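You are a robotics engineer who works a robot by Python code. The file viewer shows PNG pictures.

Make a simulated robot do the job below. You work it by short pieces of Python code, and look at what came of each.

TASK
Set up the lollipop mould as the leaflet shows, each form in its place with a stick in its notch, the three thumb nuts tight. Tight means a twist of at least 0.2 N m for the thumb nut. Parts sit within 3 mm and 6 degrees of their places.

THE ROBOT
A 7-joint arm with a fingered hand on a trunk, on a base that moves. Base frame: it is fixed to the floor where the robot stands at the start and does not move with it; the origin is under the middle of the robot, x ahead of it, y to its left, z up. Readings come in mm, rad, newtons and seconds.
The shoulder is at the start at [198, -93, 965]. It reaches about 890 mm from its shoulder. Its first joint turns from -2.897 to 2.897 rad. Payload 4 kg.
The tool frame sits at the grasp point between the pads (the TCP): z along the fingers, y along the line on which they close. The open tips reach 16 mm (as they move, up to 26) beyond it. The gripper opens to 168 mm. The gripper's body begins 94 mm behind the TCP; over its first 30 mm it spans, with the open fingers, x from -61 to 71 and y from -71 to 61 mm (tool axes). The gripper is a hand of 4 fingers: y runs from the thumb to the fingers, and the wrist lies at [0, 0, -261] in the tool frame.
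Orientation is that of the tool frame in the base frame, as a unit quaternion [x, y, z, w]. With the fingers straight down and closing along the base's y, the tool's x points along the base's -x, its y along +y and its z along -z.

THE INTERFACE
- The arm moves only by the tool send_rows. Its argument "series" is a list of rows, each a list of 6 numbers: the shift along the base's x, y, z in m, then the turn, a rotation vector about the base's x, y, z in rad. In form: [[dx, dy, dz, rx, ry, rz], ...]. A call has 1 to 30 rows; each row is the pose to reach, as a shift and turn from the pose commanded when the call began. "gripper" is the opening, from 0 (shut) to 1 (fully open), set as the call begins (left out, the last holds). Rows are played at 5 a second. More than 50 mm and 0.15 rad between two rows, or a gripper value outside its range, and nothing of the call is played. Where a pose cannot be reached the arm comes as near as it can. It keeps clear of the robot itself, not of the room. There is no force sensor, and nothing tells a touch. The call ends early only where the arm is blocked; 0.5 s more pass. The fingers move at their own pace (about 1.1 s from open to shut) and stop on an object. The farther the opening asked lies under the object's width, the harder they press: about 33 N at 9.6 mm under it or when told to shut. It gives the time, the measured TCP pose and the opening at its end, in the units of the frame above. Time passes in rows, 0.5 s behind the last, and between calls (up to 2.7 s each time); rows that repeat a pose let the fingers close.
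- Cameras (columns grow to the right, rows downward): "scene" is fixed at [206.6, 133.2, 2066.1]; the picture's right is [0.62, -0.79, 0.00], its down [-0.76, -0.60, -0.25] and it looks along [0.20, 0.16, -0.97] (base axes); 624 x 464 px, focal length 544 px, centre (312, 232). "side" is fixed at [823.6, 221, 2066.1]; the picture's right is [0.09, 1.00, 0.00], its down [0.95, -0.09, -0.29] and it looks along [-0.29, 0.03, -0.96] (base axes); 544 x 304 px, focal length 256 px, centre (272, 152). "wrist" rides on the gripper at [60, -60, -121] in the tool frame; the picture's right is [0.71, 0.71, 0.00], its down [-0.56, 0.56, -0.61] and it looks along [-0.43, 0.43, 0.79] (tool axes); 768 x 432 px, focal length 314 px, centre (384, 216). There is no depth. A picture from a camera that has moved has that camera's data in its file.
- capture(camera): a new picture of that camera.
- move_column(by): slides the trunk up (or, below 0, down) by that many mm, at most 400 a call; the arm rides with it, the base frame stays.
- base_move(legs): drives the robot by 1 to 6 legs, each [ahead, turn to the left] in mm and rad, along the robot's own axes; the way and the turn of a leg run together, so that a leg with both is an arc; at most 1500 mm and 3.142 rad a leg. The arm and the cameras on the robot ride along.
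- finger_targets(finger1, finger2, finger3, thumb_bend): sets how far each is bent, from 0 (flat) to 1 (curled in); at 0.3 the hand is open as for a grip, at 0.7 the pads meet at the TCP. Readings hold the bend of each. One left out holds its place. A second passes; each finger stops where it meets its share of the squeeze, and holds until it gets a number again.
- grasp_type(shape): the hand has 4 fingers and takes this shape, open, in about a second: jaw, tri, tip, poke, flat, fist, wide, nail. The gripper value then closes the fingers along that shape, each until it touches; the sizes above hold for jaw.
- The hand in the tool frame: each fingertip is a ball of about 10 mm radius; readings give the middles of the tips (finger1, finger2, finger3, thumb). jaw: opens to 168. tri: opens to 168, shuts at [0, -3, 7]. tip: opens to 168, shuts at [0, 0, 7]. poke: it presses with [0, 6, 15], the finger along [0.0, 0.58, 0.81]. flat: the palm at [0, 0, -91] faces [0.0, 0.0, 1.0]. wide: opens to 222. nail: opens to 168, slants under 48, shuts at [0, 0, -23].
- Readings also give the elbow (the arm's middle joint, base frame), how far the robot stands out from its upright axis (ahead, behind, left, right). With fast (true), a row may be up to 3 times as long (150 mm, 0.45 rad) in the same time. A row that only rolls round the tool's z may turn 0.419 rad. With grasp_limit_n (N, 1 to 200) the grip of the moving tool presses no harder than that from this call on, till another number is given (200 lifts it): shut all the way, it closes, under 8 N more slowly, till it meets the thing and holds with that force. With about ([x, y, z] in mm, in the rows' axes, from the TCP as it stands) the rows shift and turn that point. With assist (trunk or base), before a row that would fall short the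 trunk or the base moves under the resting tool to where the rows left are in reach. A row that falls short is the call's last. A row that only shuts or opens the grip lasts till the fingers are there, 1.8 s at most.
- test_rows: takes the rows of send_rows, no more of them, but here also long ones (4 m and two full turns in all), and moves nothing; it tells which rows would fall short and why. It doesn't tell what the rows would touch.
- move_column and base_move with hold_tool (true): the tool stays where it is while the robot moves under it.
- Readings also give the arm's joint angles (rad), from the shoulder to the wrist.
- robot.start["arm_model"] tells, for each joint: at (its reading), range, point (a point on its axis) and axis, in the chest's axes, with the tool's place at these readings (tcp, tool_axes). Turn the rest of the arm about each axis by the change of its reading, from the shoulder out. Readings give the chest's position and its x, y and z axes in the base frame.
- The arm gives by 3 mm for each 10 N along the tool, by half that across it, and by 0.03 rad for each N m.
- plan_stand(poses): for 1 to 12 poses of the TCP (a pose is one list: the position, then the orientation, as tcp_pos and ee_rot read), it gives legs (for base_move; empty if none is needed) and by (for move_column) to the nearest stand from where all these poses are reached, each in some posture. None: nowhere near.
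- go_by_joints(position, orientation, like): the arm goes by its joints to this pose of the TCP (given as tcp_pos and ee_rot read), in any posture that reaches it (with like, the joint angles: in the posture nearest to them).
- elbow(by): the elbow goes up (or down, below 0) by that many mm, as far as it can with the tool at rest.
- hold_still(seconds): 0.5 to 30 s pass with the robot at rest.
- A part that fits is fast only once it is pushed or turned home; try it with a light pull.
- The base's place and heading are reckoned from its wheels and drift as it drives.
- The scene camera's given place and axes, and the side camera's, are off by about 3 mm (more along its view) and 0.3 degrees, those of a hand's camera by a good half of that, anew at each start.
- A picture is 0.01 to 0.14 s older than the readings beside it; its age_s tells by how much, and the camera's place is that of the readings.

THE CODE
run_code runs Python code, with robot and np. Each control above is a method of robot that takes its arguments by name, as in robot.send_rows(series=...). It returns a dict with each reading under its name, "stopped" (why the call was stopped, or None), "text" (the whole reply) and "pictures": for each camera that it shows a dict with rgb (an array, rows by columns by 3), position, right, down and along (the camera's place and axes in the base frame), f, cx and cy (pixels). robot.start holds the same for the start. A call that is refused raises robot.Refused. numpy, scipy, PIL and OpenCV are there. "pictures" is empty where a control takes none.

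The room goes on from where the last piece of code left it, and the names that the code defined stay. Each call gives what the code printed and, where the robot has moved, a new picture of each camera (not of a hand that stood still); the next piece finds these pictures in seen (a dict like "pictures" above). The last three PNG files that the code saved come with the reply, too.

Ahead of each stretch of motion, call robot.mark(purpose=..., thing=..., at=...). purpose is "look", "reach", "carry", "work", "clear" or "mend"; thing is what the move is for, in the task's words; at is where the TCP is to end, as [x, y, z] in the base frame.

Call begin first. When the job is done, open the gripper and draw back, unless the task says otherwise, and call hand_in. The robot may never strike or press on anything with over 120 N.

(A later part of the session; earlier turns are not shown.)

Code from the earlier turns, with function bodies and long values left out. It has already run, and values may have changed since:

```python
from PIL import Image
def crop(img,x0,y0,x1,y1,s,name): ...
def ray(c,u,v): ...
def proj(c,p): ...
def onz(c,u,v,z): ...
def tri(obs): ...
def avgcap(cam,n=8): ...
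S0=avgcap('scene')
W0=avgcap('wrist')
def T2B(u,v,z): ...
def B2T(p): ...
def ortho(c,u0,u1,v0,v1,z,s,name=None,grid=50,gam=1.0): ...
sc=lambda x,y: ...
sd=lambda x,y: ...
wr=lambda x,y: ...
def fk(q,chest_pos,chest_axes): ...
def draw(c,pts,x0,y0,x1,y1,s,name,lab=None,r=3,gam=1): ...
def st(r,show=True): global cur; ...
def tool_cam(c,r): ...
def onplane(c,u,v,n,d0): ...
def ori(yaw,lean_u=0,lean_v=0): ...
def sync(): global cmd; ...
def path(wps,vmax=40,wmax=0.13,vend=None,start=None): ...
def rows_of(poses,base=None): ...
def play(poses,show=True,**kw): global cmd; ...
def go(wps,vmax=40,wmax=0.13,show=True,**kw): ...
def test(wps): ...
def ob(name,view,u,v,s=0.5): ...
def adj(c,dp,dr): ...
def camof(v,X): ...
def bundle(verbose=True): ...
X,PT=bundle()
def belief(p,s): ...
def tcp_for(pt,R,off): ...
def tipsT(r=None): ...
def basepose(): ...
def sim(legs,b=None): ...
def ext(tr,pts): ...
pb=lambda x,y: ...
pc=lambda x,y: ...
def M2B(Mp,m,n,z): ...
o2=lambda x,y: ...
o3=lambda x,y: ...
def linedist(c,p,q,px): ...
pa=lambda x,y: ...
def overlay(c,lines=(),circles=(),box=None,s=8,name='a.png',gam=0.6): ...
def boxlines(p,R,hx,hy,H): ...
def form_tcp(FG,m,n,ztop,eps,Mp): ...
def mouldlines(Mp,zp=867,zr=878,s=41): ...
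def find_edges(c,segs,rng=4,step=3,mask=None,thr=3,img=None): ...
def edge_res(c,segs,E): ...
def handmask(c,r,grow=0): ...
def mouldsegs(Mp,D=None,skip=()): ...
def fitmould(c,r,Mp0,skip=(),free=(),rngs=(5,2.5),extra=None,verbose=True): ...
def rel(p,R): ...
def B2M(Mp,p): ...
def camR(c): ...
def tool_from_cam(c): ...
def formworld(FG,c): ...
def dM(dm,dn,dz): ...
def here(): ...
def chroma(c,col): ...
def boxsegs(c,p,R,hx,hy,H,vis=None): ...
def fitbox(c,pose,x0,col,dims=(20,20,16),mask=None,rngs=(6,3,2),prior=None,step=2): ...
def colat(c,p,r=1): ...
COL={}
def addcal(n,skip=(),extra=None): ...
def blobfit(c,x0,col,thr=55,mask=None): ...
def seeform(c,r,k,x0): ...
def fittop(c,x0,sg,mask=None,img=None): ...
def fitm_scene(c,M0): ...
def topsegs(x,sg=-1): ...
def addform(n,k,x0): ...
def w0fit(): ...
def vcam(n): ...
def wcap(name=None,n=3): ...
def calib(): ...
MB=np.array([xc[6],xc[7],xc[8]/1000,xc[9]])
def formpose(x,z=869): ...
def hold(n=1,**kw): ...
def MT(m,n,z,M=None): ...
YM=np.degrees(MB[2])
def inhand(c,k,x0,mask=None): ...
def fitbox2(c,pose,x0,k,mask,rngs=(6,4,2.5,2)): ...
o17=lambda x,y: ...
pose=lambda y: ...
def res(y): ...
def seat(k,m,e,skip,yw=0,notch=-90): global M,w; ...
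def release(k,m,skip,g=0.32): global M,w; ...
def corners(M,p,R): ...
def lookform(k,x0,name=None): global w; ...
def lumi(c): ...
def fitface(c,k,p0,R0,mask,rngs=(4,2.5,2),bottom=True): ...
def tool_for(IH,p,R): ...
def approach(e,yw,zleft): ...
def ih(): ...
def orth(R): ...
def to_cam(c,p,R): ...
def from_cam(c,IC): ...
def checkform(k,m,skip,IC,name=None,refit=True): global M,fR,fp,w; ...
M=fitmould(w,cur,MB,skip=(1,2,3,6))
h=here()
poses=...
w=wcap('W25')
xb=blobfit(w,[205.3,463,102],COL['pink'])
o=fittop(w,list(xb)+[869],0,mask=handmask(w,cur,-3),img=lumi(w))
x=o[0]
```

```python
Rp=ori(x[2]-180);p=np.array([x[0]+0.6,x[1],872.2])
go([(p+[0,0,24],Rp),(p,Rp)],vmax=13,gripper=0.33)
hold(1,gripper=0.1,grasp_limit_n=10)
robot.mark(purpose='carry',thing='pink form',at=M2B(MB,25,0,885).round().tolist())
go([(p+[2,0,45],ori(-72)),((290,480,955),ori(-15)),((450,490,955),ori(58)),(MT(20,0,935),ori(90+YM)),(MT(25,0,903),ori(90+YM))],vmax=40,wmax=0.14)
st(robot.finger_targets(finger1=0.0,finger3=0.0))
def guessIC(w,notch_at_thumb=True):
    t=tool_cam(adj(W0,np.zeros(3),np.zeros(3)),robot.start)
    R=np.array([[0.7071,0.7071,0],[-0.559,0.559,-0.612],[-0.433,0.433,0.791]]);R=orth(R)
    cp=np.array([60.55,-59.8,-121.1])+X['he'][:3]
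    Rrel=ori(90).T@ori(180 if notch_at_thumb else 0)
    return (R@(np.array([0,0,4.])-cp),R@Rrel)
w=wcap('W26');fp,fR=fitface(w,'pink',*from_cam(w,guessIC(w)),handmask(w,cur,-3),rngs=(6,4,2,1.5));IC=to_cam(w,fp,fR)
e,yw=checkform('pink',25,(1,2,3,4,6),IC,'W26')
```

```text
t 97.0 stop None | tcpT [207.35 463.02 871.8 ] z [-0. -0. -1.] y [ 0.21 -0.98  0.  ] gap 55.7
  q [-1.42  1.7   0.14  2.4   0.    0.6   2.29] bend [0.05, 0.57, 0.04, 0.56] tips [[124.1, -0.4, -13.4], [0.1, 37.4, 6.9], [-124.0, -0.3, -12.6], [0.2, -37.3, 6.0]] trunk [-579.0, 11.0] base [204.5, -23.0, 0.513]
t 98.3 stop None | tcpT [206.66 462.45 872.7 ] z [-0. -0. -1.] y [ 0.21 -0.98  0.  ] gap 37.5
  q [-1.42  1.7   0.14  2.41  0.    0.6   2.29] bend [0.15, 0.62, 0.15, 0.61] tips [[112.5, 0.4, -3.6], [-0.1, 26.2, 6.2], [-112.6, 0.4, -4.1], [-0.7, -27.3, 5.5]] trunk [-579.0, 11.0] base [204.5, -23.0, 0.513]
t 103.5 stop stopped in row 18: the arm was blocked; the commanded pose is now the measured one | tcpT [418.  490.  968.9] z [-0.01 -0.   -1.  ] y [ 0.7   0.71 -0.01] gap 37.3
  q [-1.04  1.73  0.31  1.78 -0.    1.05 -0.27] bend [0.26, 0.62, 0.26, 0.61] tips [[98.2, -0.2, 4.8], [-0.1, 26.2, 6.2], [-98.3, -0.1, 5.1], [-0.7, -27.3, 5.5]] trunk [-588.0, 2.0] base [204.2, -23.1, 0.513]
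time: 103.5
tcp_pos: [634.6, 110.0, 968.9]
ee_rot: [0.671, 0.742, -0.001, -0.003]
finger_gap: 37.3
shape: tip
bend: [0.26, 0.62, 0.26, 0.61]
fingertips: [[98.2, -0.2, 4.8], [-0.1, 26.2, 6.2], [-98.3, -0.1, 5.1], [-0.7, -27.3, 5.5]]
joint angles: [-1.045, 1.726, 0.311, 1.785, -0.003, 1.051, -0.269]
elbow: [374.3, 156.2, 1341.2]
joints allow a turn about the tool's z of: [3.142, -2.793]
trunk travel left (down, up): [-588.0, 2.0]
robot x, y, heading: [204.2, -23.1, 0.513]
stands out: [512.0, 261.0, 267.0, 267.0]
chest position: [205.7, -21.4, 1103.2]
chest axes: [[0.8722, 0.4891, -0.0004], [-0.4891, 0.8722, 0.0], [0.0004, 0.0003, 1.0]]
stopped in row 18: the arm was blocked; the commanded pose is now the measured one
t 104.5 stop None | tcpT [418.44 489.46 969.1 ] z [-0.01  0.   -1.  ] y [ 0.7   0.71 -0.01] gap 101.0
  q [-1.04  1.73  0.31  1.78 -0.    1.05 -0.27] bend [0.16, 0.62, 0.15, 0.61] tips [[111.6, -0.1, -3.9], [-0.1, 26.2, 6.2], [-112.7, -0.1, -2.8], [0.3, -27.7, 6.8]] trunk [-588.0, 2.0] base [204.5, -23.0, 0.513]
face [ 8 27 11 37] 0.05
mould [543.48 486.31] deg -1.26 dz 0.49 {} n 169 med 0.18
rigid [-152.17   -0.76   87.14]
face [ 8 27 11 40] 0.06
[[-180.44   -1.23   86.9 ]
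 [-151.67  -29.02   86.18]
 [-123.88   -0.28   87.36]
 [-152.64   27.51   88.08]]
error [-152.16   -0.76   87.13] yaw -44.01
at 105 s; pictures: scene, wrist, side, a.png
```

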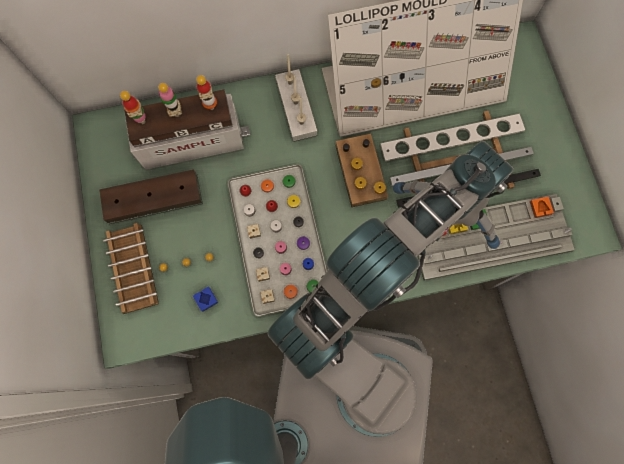

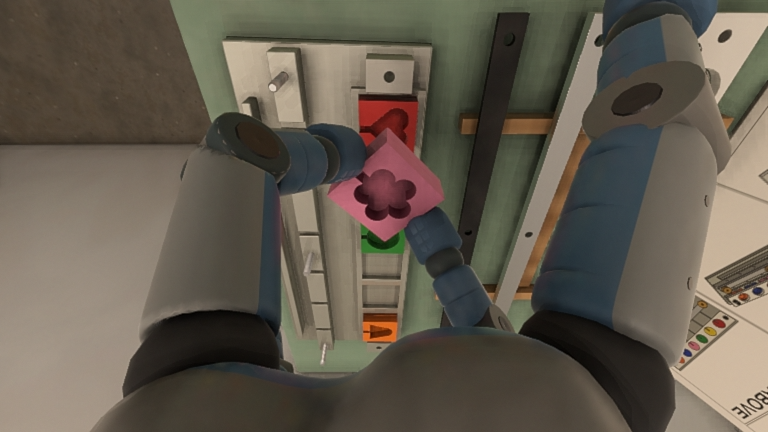

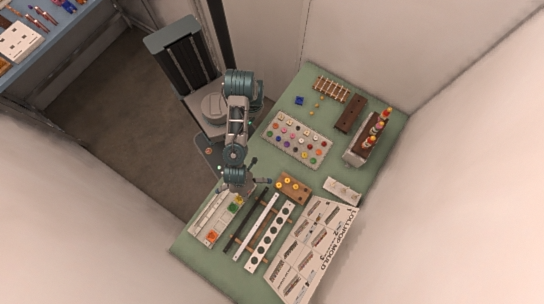

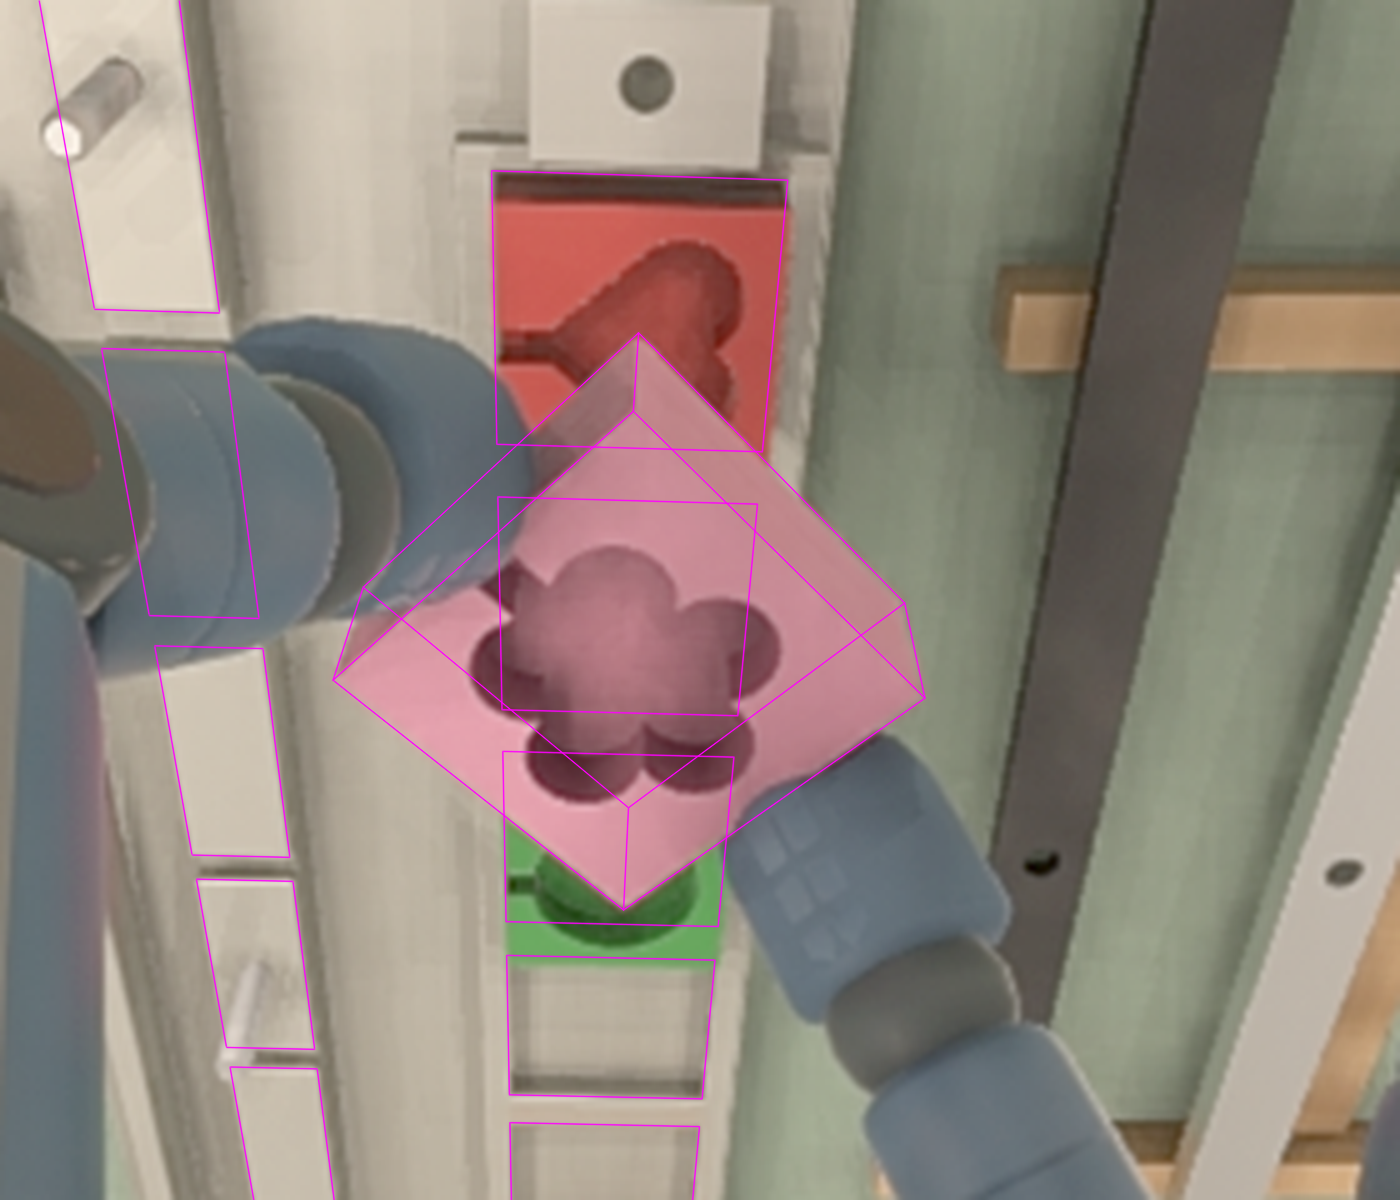

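```python
ps=path([(p+[2,0,45],ori(-72)),((290,480,955),ori(-15)),((450,490,955),ori(58)),(MT(20,0,935),ori(90+YM)),(MT(25,0,903),ori(90+YM))],40,0.14,start=(T2B(*p),Rp))
for i,(a,R) in enumerate(ps): 
    y=B2T(R[:,1]);print(i+1,B2T(a),round(np.degrees(np.arctan2(y[1],y[0])),1))
J,A,t,R=fk(cur['joint angles'],np.array(cur['chest position']),cur['chest axes']);print(np.array([B2T(j) for j in J]))
s=avgcap('scene',4);d=avgcap('side',4)
df=np.abs(s['rgb'].astype(int)-S0['rgb']).max(2);Image.fromarray(np.clip(df*4,0,255).astype(np.uint8)).resize((1248,928)).save('a.png')
crop(d['rgb'],150,40,330,240,6,'b.png')
```

```text
1 [205.63 462.09 892.29] -75.7
2 [208.01 462.21 920.1 ] -69.9
3 [213.68 463.25 930.08] -62.0
4 [222.76 465.33 938.22] -54.0
5 [234.45 468.14 944.63] -46.1
6 [247.96 471.35 949.41] -38.1
7 [262.47 474.64 952.66] -30.1
8 [277.19 477.7  954.49] -22.2
9 [291.34 480.21 955.  ] -14.2
10 [305.37 482.21 955.  ] -6.3
11 [320.01 483.89 955.  ] 1.7
12 [335.36 485.28 955.  ] 9.7
13 [351.53 486.42 955.  ] 17.6
14 [368.63 487.37 955.  ] 25.6
15 [386.75 488.15 955.  ] 33.5
16 [406.   488.82 955.  ] 41.5
17 [426.49 489.41 955.  ] 49.4
18 [448.32 489.96 955.  ] 57.4
19 [477.06 489.89 953.96] 65.4
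20 [513.25 488.85 950.35] 73.3
21 [545.99 487.61 943.9 ] 81.3
22 [563.28 486.97 935.66] 88.3
23 [568.01 486.87 914.5 ] 88.8
24 [568.86 486.85 903.  ] 88.8
[[ 193.7   169.7   944.6 ]
 [  89.71  299.08 1024.59]
 [  89.71  299.09 1104.39]
 [ 189.1   356.3  1342.94]
 [ 363.26  456.56 1267.85]
 [ 419.27  489.01 1230.16]
 [ 418.84  488.87 1160.16]]
at 105 s; pictures: a.png, b.png
```

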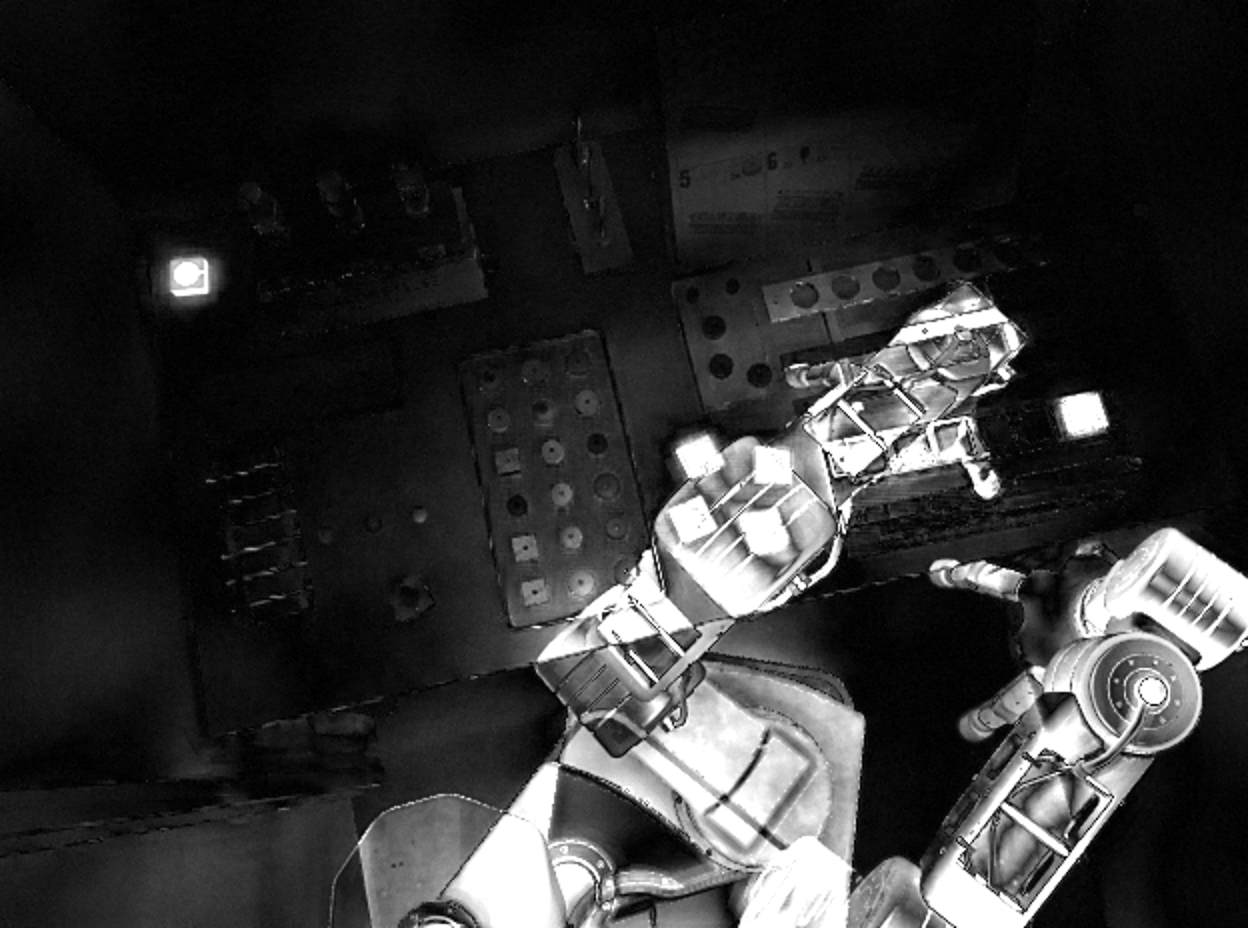

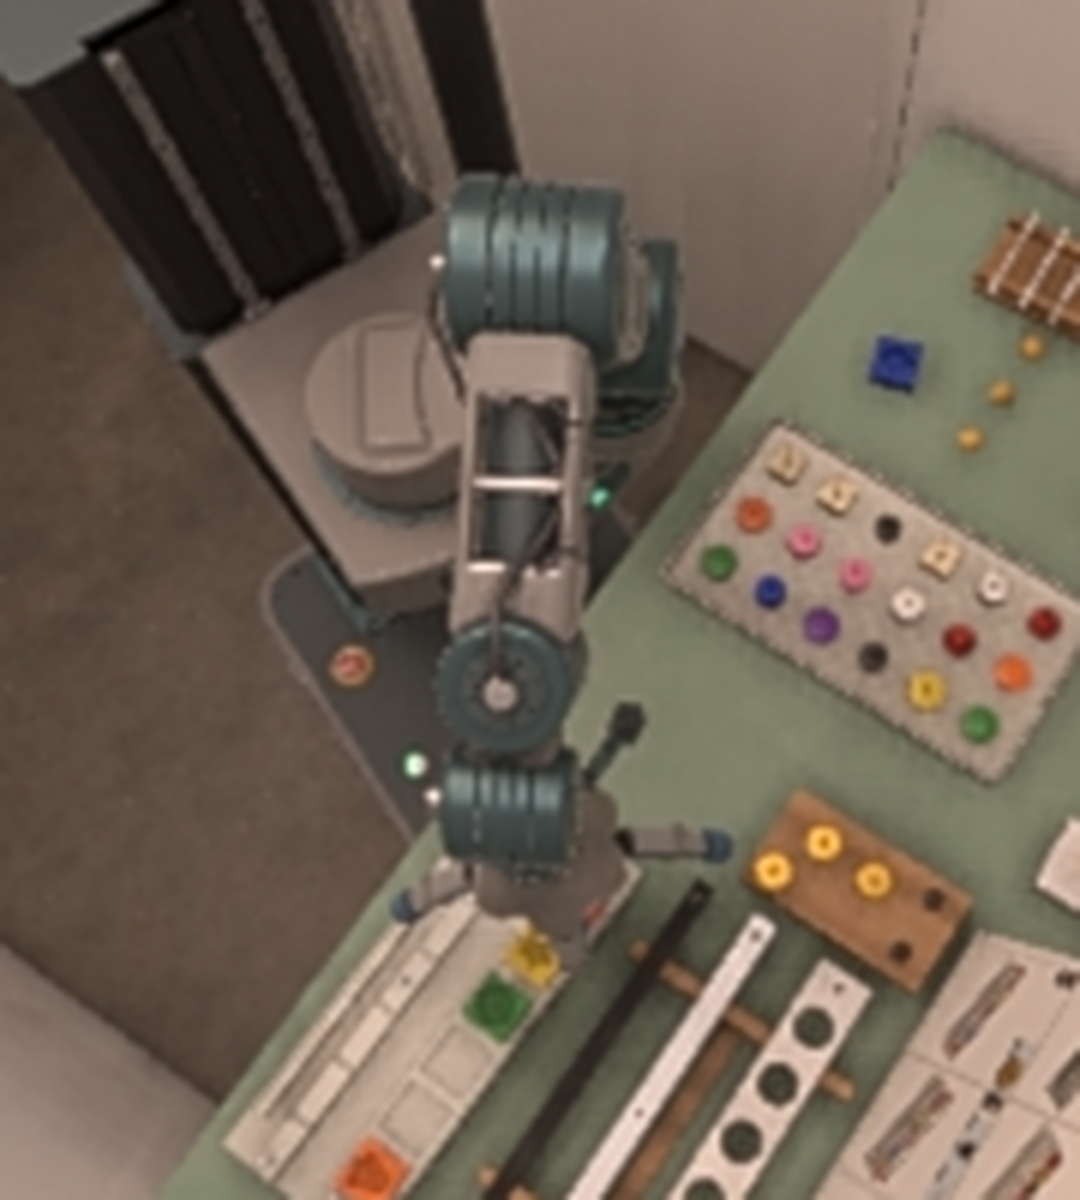

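```python
sync()
robot.mark(purpose='carry',thing='pink form',at=M2B(MB,25,0,885).round().tolist())
go([((510,489,955),ori(74)),(MT(22,0,932),ori(90+YM)),(MT(25,0,900),ori(90+YM))],vmax=34,wmax=0.13)
print(here())
e,yw=checkform('pink',25,(1,2,3,4,6),IC,'W27')
```

```text
t 106.7 stop None | tcpT [565.23 487.2  901.1 ] z [ 0.  0. -1.] y [0.02 1.   0.  ] gap 103.2
  q [-0.7   1.55  0.69  1.45  0.    1.01 -1.19] bend [0.14, 0.62, 0.13, 0.61] tips [[113.9, 0.3, -4.9], [-0.1, 26.2, 6.2], [-113.8, 0.0, -5.1], [0.0, -27.4, 5.2]] trunk [-588.0, 2.0] base [204.5, -23.0, 0.513]
[568.86 486.85 900.  ]
mould [544.27 487.07] deg -1.26 dz 0.61 {} n 149 med 0.18
rigid [-1.88 -1.61 18.76]
face [ 4 29 12 40] 0.04
[[-21.67 -20.76  17.33]
 [ 18.33 -21.29  17.25]
 [ 18.85  18.69  18.38]
 [-21.14  19.22  18.46]]
error [-1.41 -1.04 17.85] yaw -0.75
at 107 s; pictures: scene, wrist, side, a.png
```

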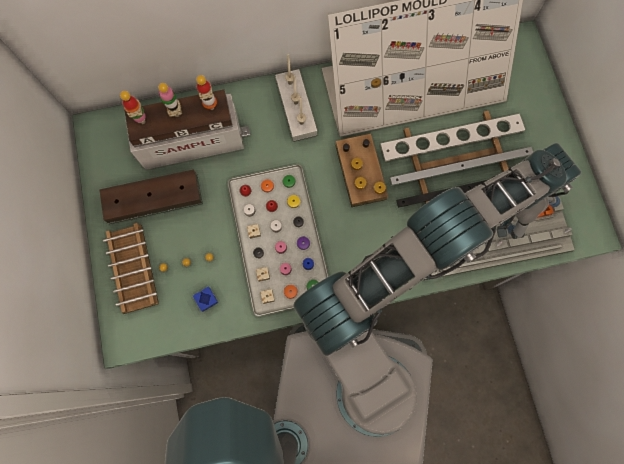

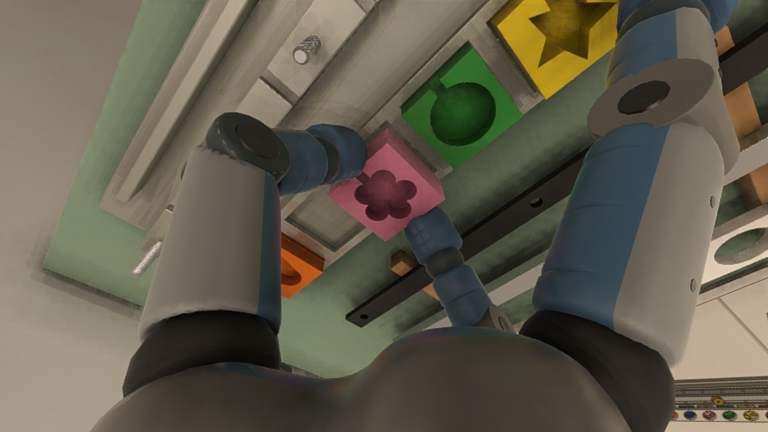

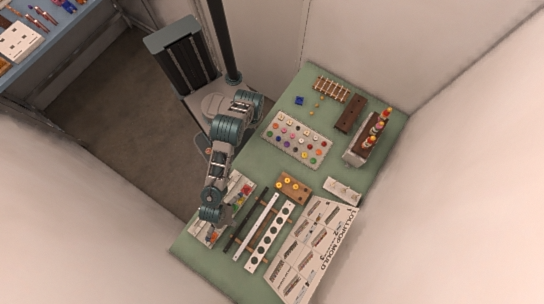

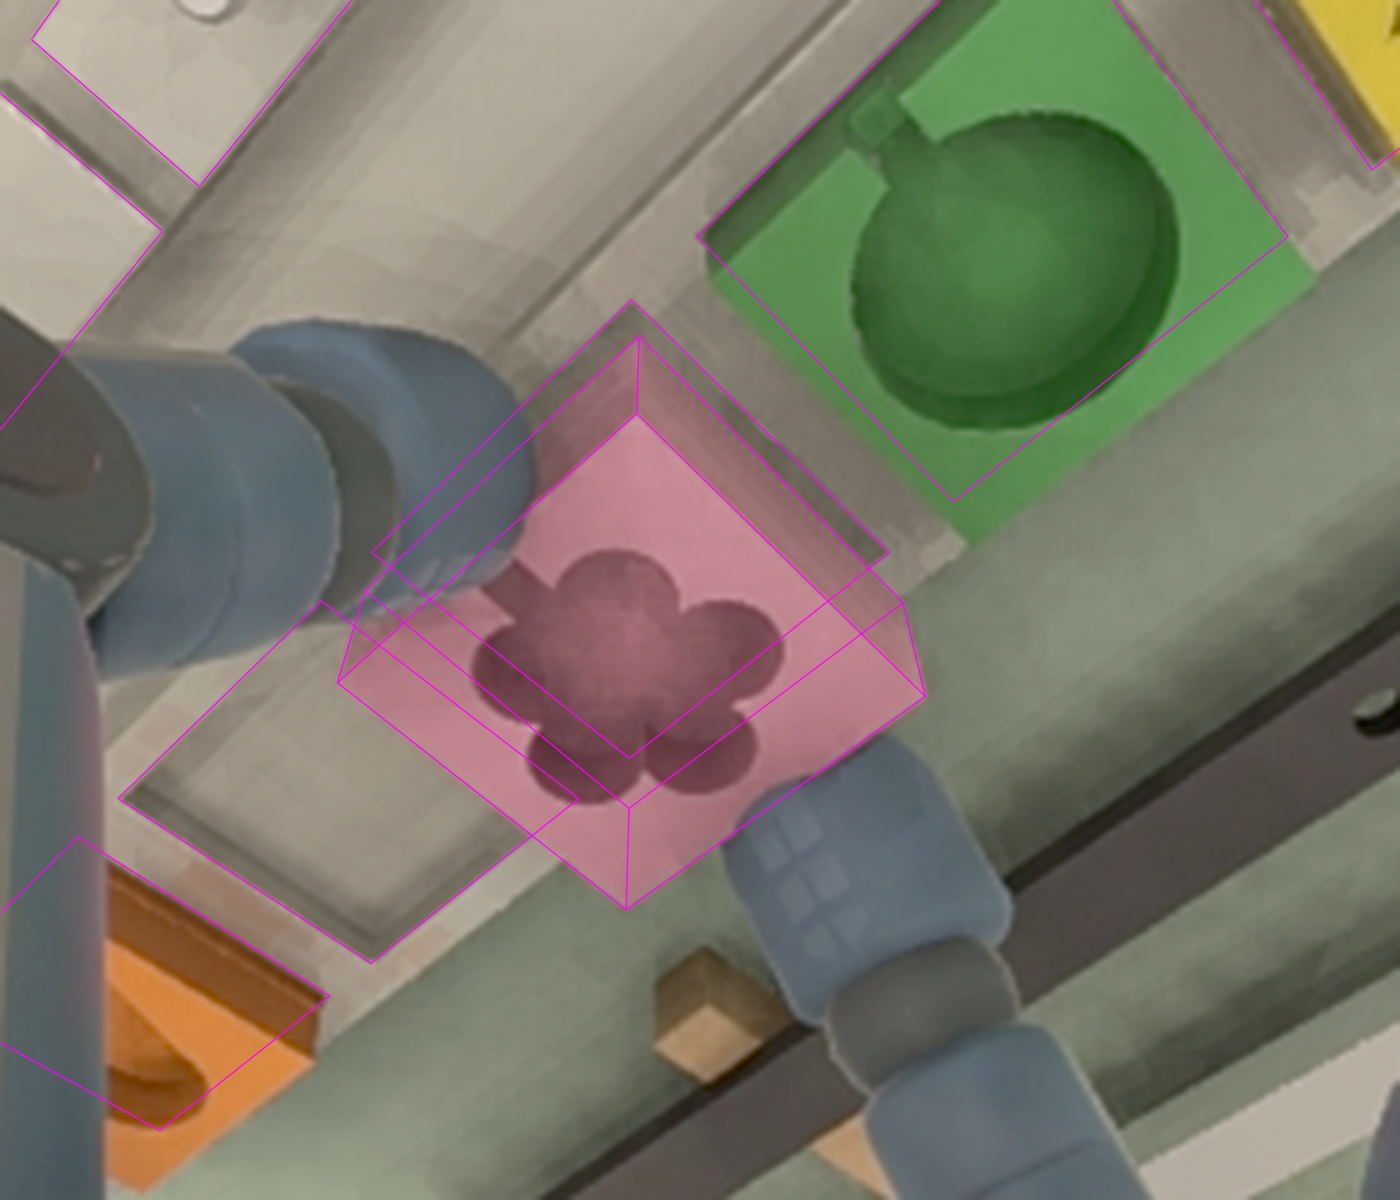

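```python
IC=to_cam(w,fp,fR)
approach(np.array([-1.5,-1.15,18.1]),yw,8)
e,yw=checkform('pink',25,(1,2,3,4,6),IC,'W28')
```

```text
t 107.6 stop None | tcpT [568.4  486.84 889.5 ] z [ 0.  0. -1.] y [0.01 1.   0.  ] gap 103.2
  q [-0.69  1.54  0.71  1.45  0.    0.98 -1.21] bend [0.14, 0.62, 0.13, 0.61] tips [[113.9, 0.3, -4.9], [-0.1, 26.2, 6.2], [-113.8, 0.0, -5.1], [0.0, -27.4, 5.2]] trunk [-588.0, 2.0] base [204.5, -23.0, 0.513]
mould [543.85 486.4 ] deg -1.11 dz -0.85 {} n 164 med 0.18
rigid [0.94 0.31 7.17]
face [ 8 36 11 40] 0.05
[[-19.11 -19.76   6.75]
 [ 20.89 -19.75   6.62]
 [ 20.88  20.23   7.63]
 [-19.12  20.23   7.75]]
error [0.89 0.24 7.19] yaw 0.01
at 108 s; pictures: scene, wrist, side, a.png
```

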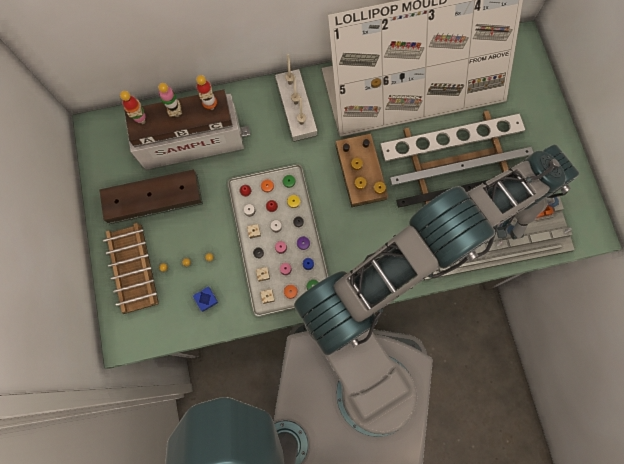

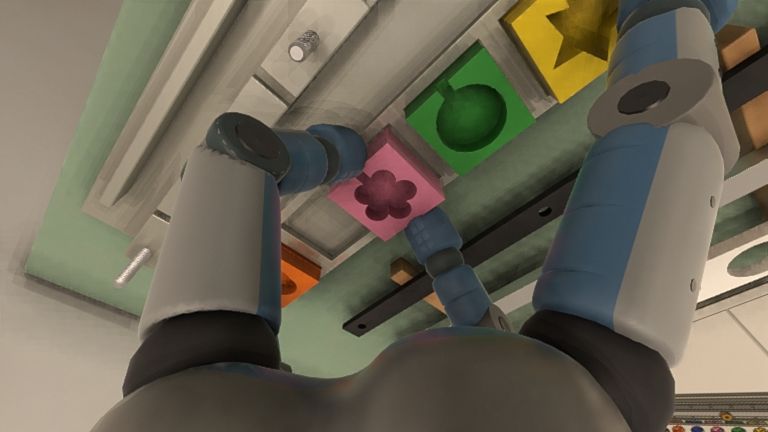

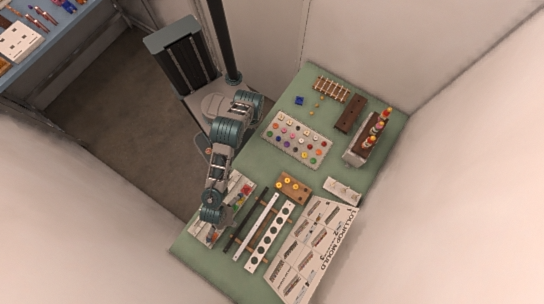

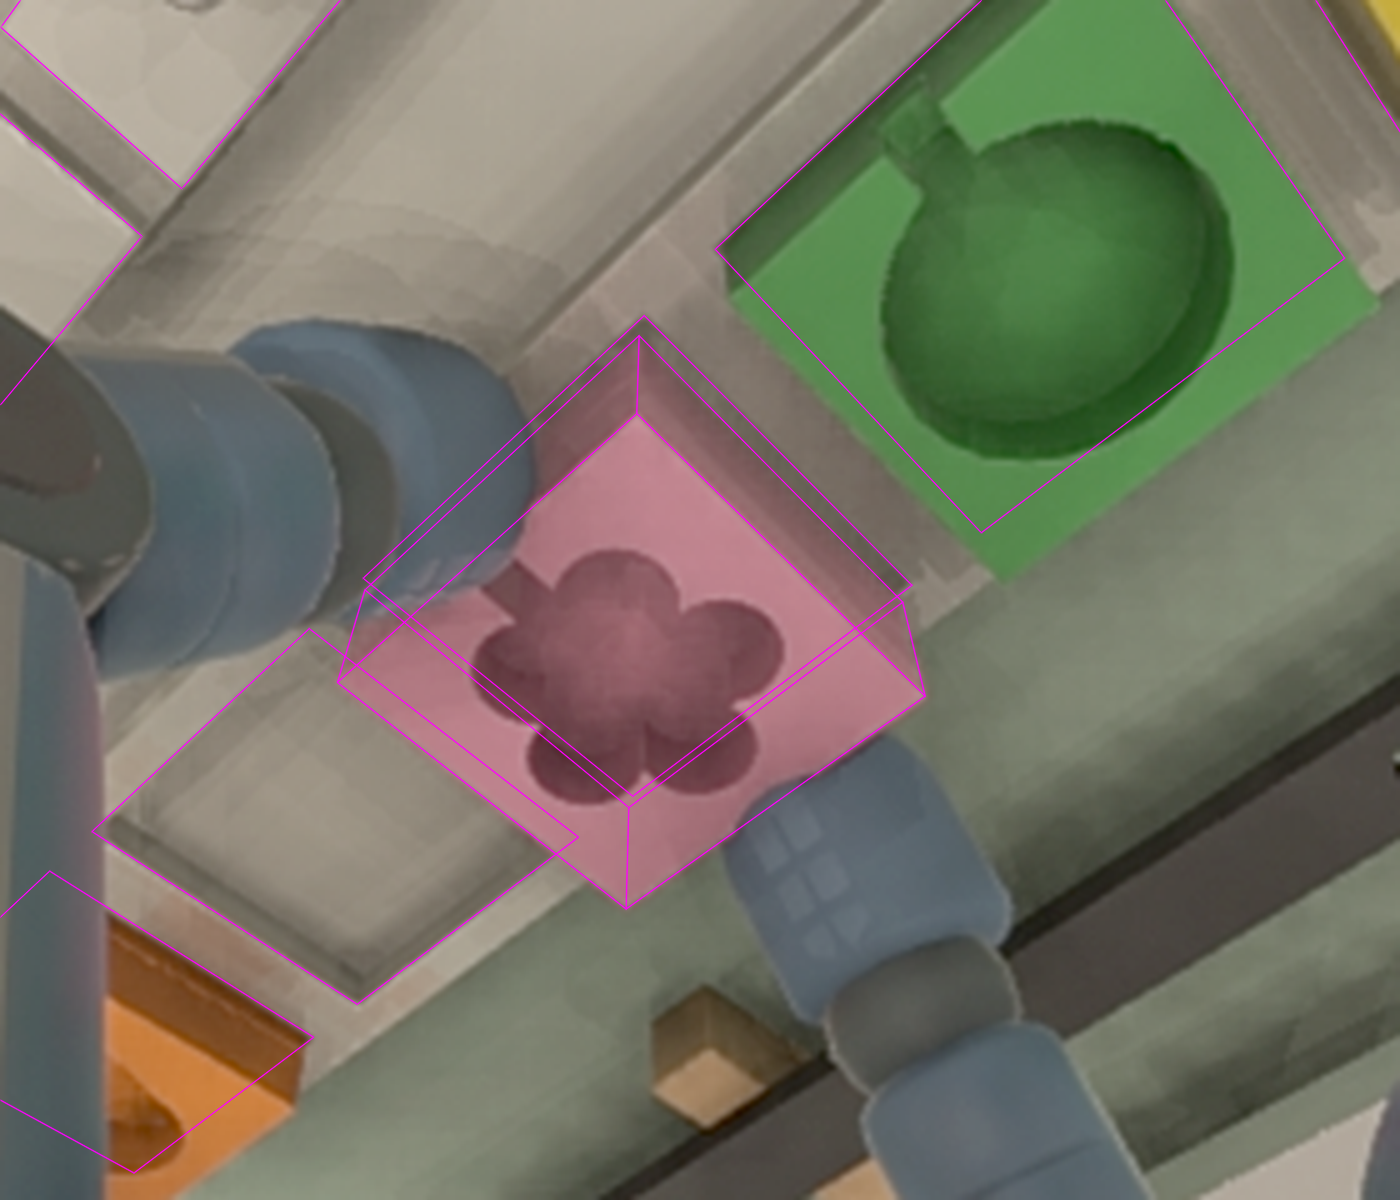

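```python
def final(e,zleft=2.8):
    h=here()+dM(-e[0],-e[1],0);dz=e[2]-zleft;R=cmd[1]
    play([(T2B(*(h+[0,0,-0.2])),R),(T2B(*(h+[0,0,-dz*0.5])),R),(T2B(*(h+[0,0,-dz])),R)])
def release(k,m,skip,g=0.32):
    global w,M
    robot.mark(purpose='clear',thing=k+' form',at=T2B(*(here()+[0,0,40])).round().tolist())
    hold(1,gripper=g)
    w=wcap();M=fitmould(w,cur,MB,skip=skip)
    overlay(w,[s[:2] for s in mouldsegs(M)]+boxlines(M2B(M,m,0,880+M[3]),ori(180+np.degrees(M[2])),20,20,12),[],(260,60,540,300),5,'b.png')
final(e)
e,yw=checkform('pink',25,(1,2,3,4,6),IC,'W29')
c=corners(M,fp,fR)-[25,0,862.4]
if c[:,2].max()<5.2: release('pink',25,(1,2,3,4,6))
```

```text
t 108.7 stop None | tcpT [567.67 486.62 886.6 ] z [ 0.  0. -1.] y [0.01 1.   0.  ] gap 103.2
  q [-0.69  1.54  0.72  1.45  0.    0.98 -1.21] bend [0.14, 0.62, 0.13, 0.61] tips [[113.9, 0.3, -4.9], [-0.1, 26.2, 6.2], [-113.8, 0.0, -5.1], [0.0, -27.4, 5.2]] trunk [-588.0, 2.0] base [204.5, -23.0, 0.513]
mould [543.22 486.74] deg -1.33 dz 0.26 {} n 192 med 0.21
rigid [-0.01  0.75  3.14]
face [14 36 11 29] 0.05
[[-19.39 -19.69   2.55]
 [ 20.52 -19.6    5.14]
 [ 20.42  20.4    5.34]
 [-19.49  20.31   2.75]]
error [0.52 0.35 3.94] yaw 0.13
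at 109 s; pictures: scene, wrist, side, a.png
```

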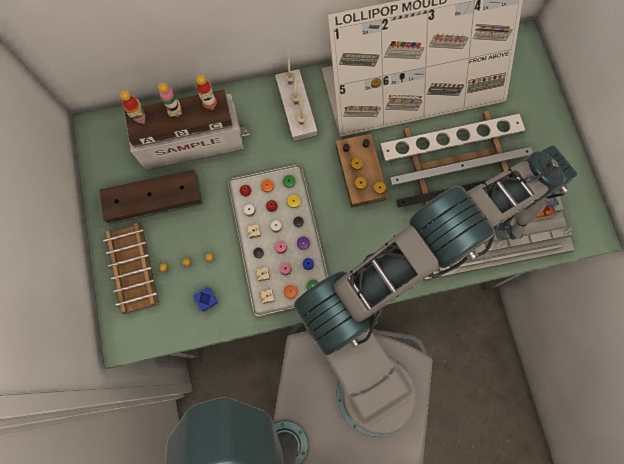

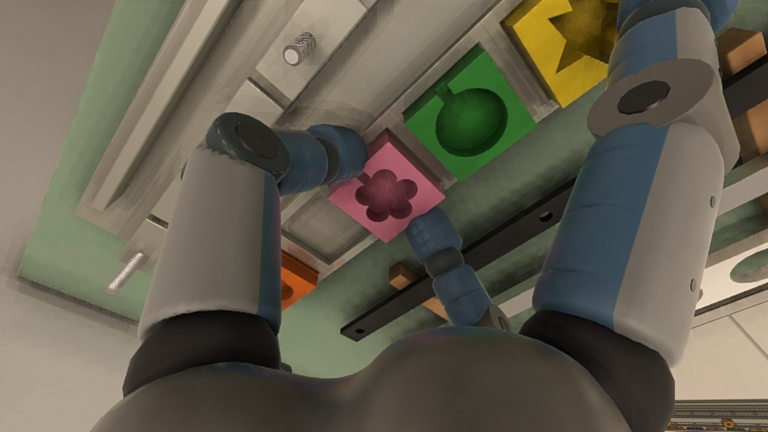

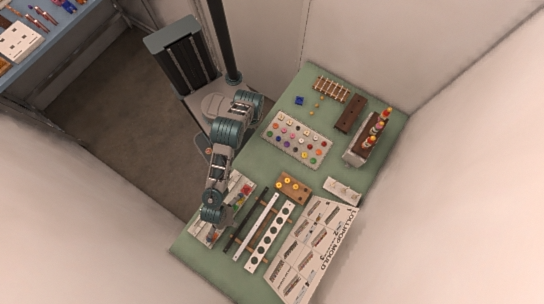

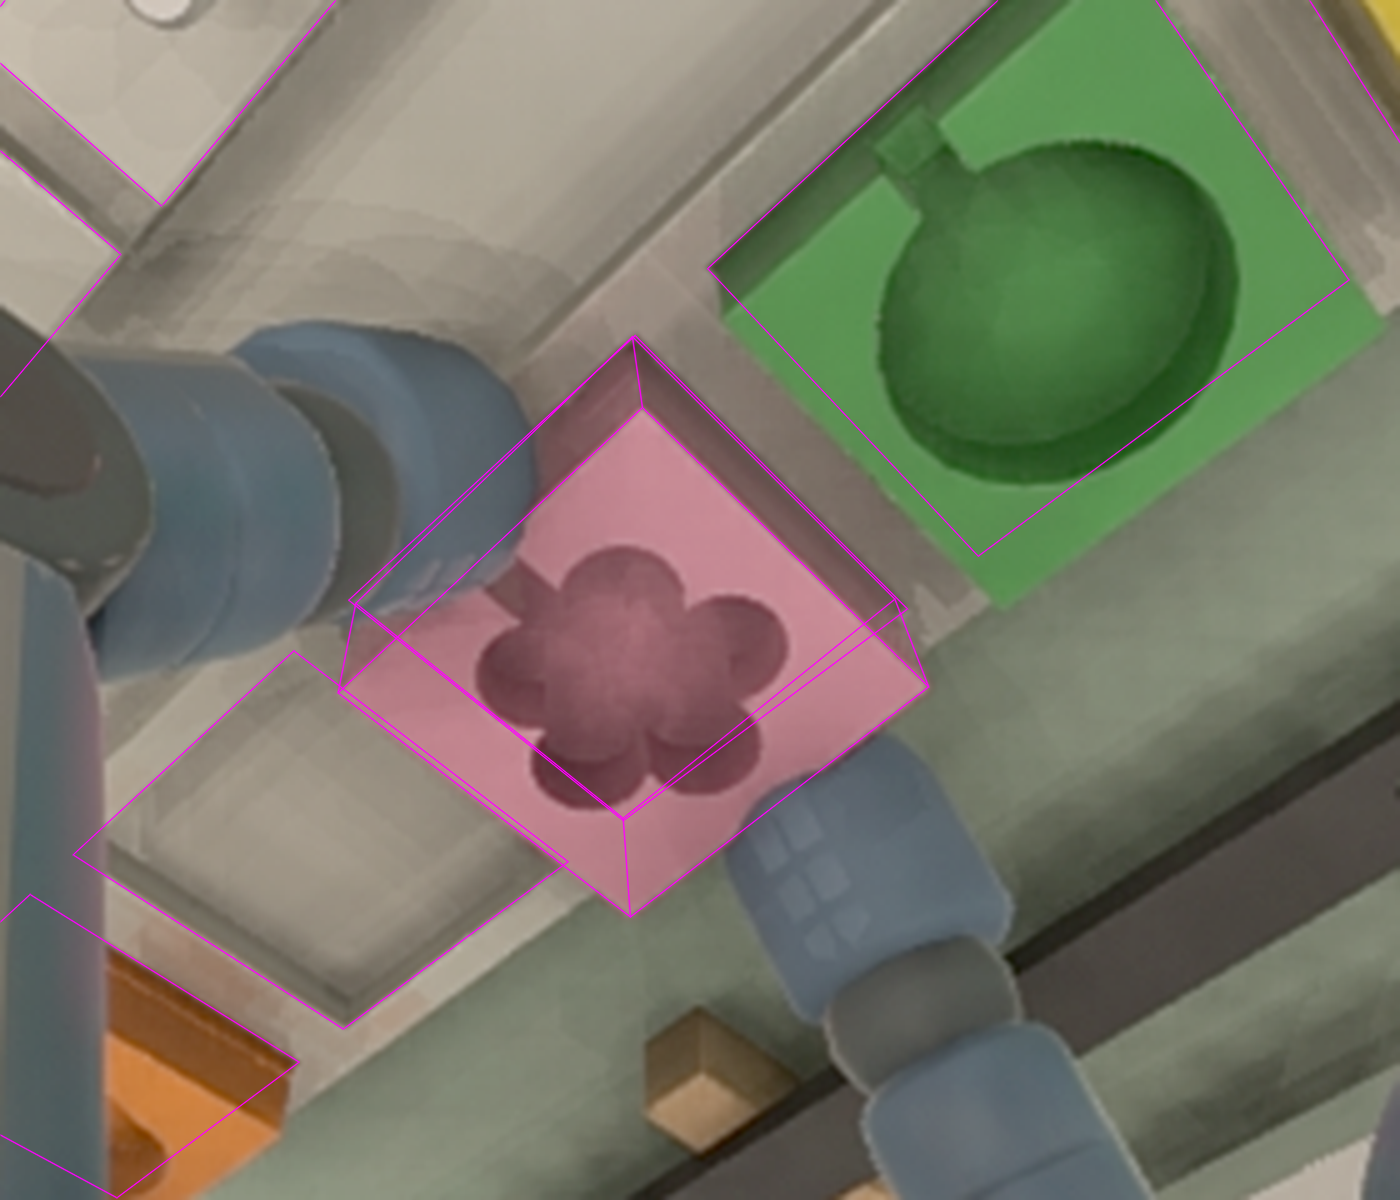

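```python
IC=to_cam(w,fp,fR)
go([(here()+dM(-1.3,-0.2,0.1),cmd[1])],vmax=5)
e,yw=checkform('pink',25,(1,2,3,4,6),IC)
c=corners(M,fp,fR)-[25,0,862.4]
if c[:,0].max()<20.3: release('pink',25,(1,2,3,4,6))
```

```text
t 109.3 stop None | tcpT [567.22 488.72 885.  ] z [ 0.  0. -1.] y [0.01 1.   0.  ] gap 103.2
  q [-0.7   1.54  0.72  1.45  0.    0.97 -1.21] bend [0.14, 0.62, 0.13, 0.61] tips [[113.9, 0.3, -4.9], [-0.1, 26.2, 6.2], [-113.8, 0.0, -5.1], [0.0, -27.4, 5.2]] trunk [-588.0, 2.0] base [204.5, -23.0, 0.513]
mould [544.04 487.08] deg -1.42 dz 1.17 {} n 203 med 0.18
rigid [0.04 0.32 2.7 ]
face [11 35 12 39] 0.05
[[-18.97 -19.69   0.22]
 [ 20.73 -19.63   5.08]
 [ 20.65  20.37   5.3 ]
 [-19.06  20.31   0.44]]
error [0.84 0.34 2.76] yaw 0.09
at 109 s; pictures: scene, wrist, side, a.png
```

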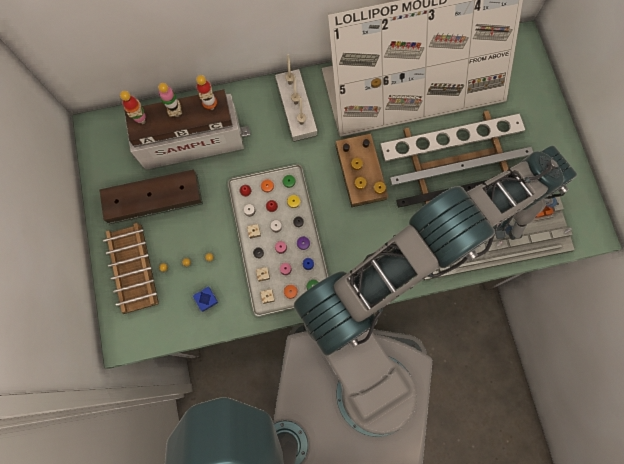

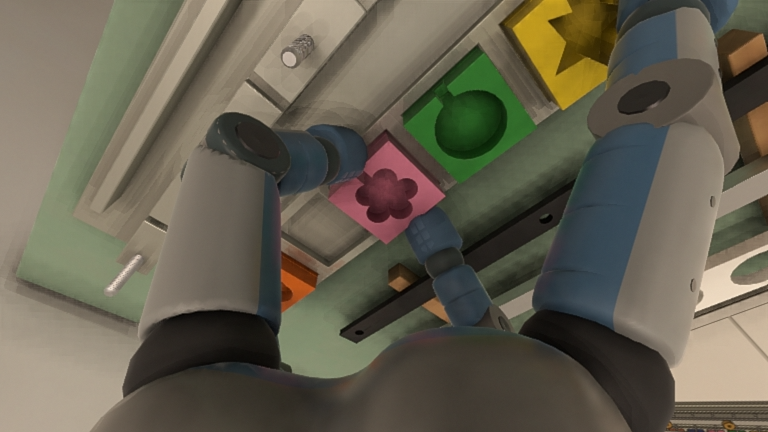

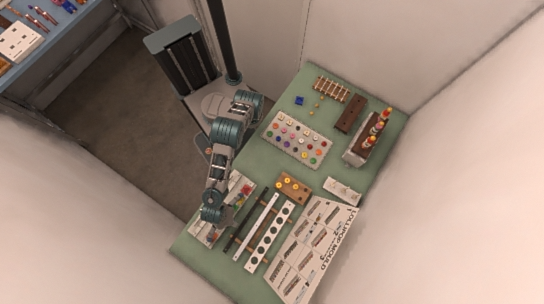

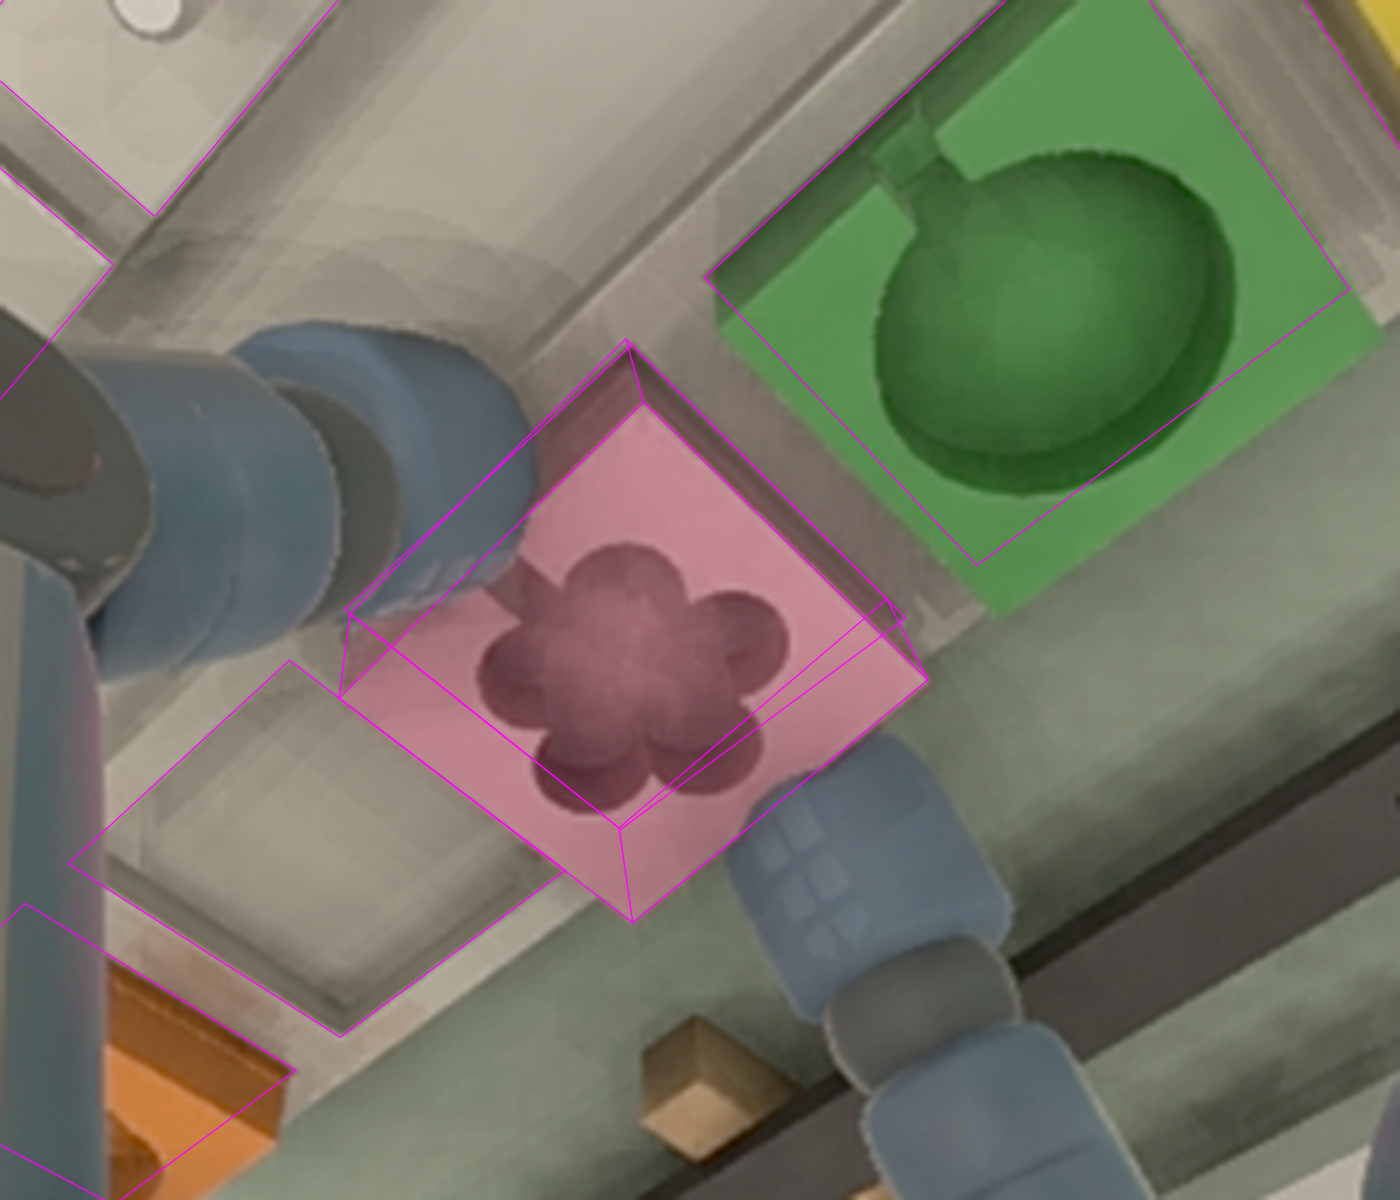

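```python
IC=to_cam(w,fp,fR)
go([(here()+dM(-2.2,-0.3,0.9),cmd[1])],vmax=5)
e,yw=checkform('pink',25,(1,2,3,4,6),IC)
c=corners(M,fp,fR)-[25,0,862.4]
if c[:,0].max()<20.4: release('pink',25,(1,2,3,4,6))
```

```text
t 110.1 stop None | tcpT [566.68 486.71 885.4 ] z [ 0.  0. -1.] y [0.01 1.   0.  ] gap 103.2
  q [-0.7   1.55  0.71  1.46  0.    0.97 -1.21] bend [0.14, 0.62, 0.13, 0.61] tips [[113.9, 0.3, -4.9], [-0.1, 26.2, 6.2], [-113.8, 0.0, -5.1], [0.0, -27.4, 5.2]] trunk [-588.0, 2.0] base [204.5, -23.0, 0.513]
mould [542.38 488.19] deg -1.30 dz 1.72 {} n 198 med 0.15
rigid [-0.13 -0.38  3.01]
face [20 35 10 39] 0.07
[[-19.66 -20.09   0.05]
 [ 20.11 -20.12   4.37]
 [ 20.05  19.87   5.21]
 [-19.72  19.9    0.89]]
error [ 0.19 -0.11  2.63] yaw -0.04
t 111.5 stop None | tcpT [564.91 487.59 885.8 ] z [ 0.  0. -1.] y [0.01 1.   0.  ] gap 53.6
  q [-0.7   1.55  0.71  1.46  0.    0.97 -1.21] bend [0.04, 0.57, 0.05, 0.57] tips [[123.1, -0.2, -12.6], [0.0, 35.7, 7.2], [-122.8, -0.3, -12.1], [0.1, -35.9, 7.8]] trunk [-588.0, 2.0] base [204.5, -23.0, 0.513]
mould [542.73 487.92] deg -1.27 dz 1.56 {} n 164 med 0.11
at 112 s; pictures: scene, wrist, side, a.png, b.png
```

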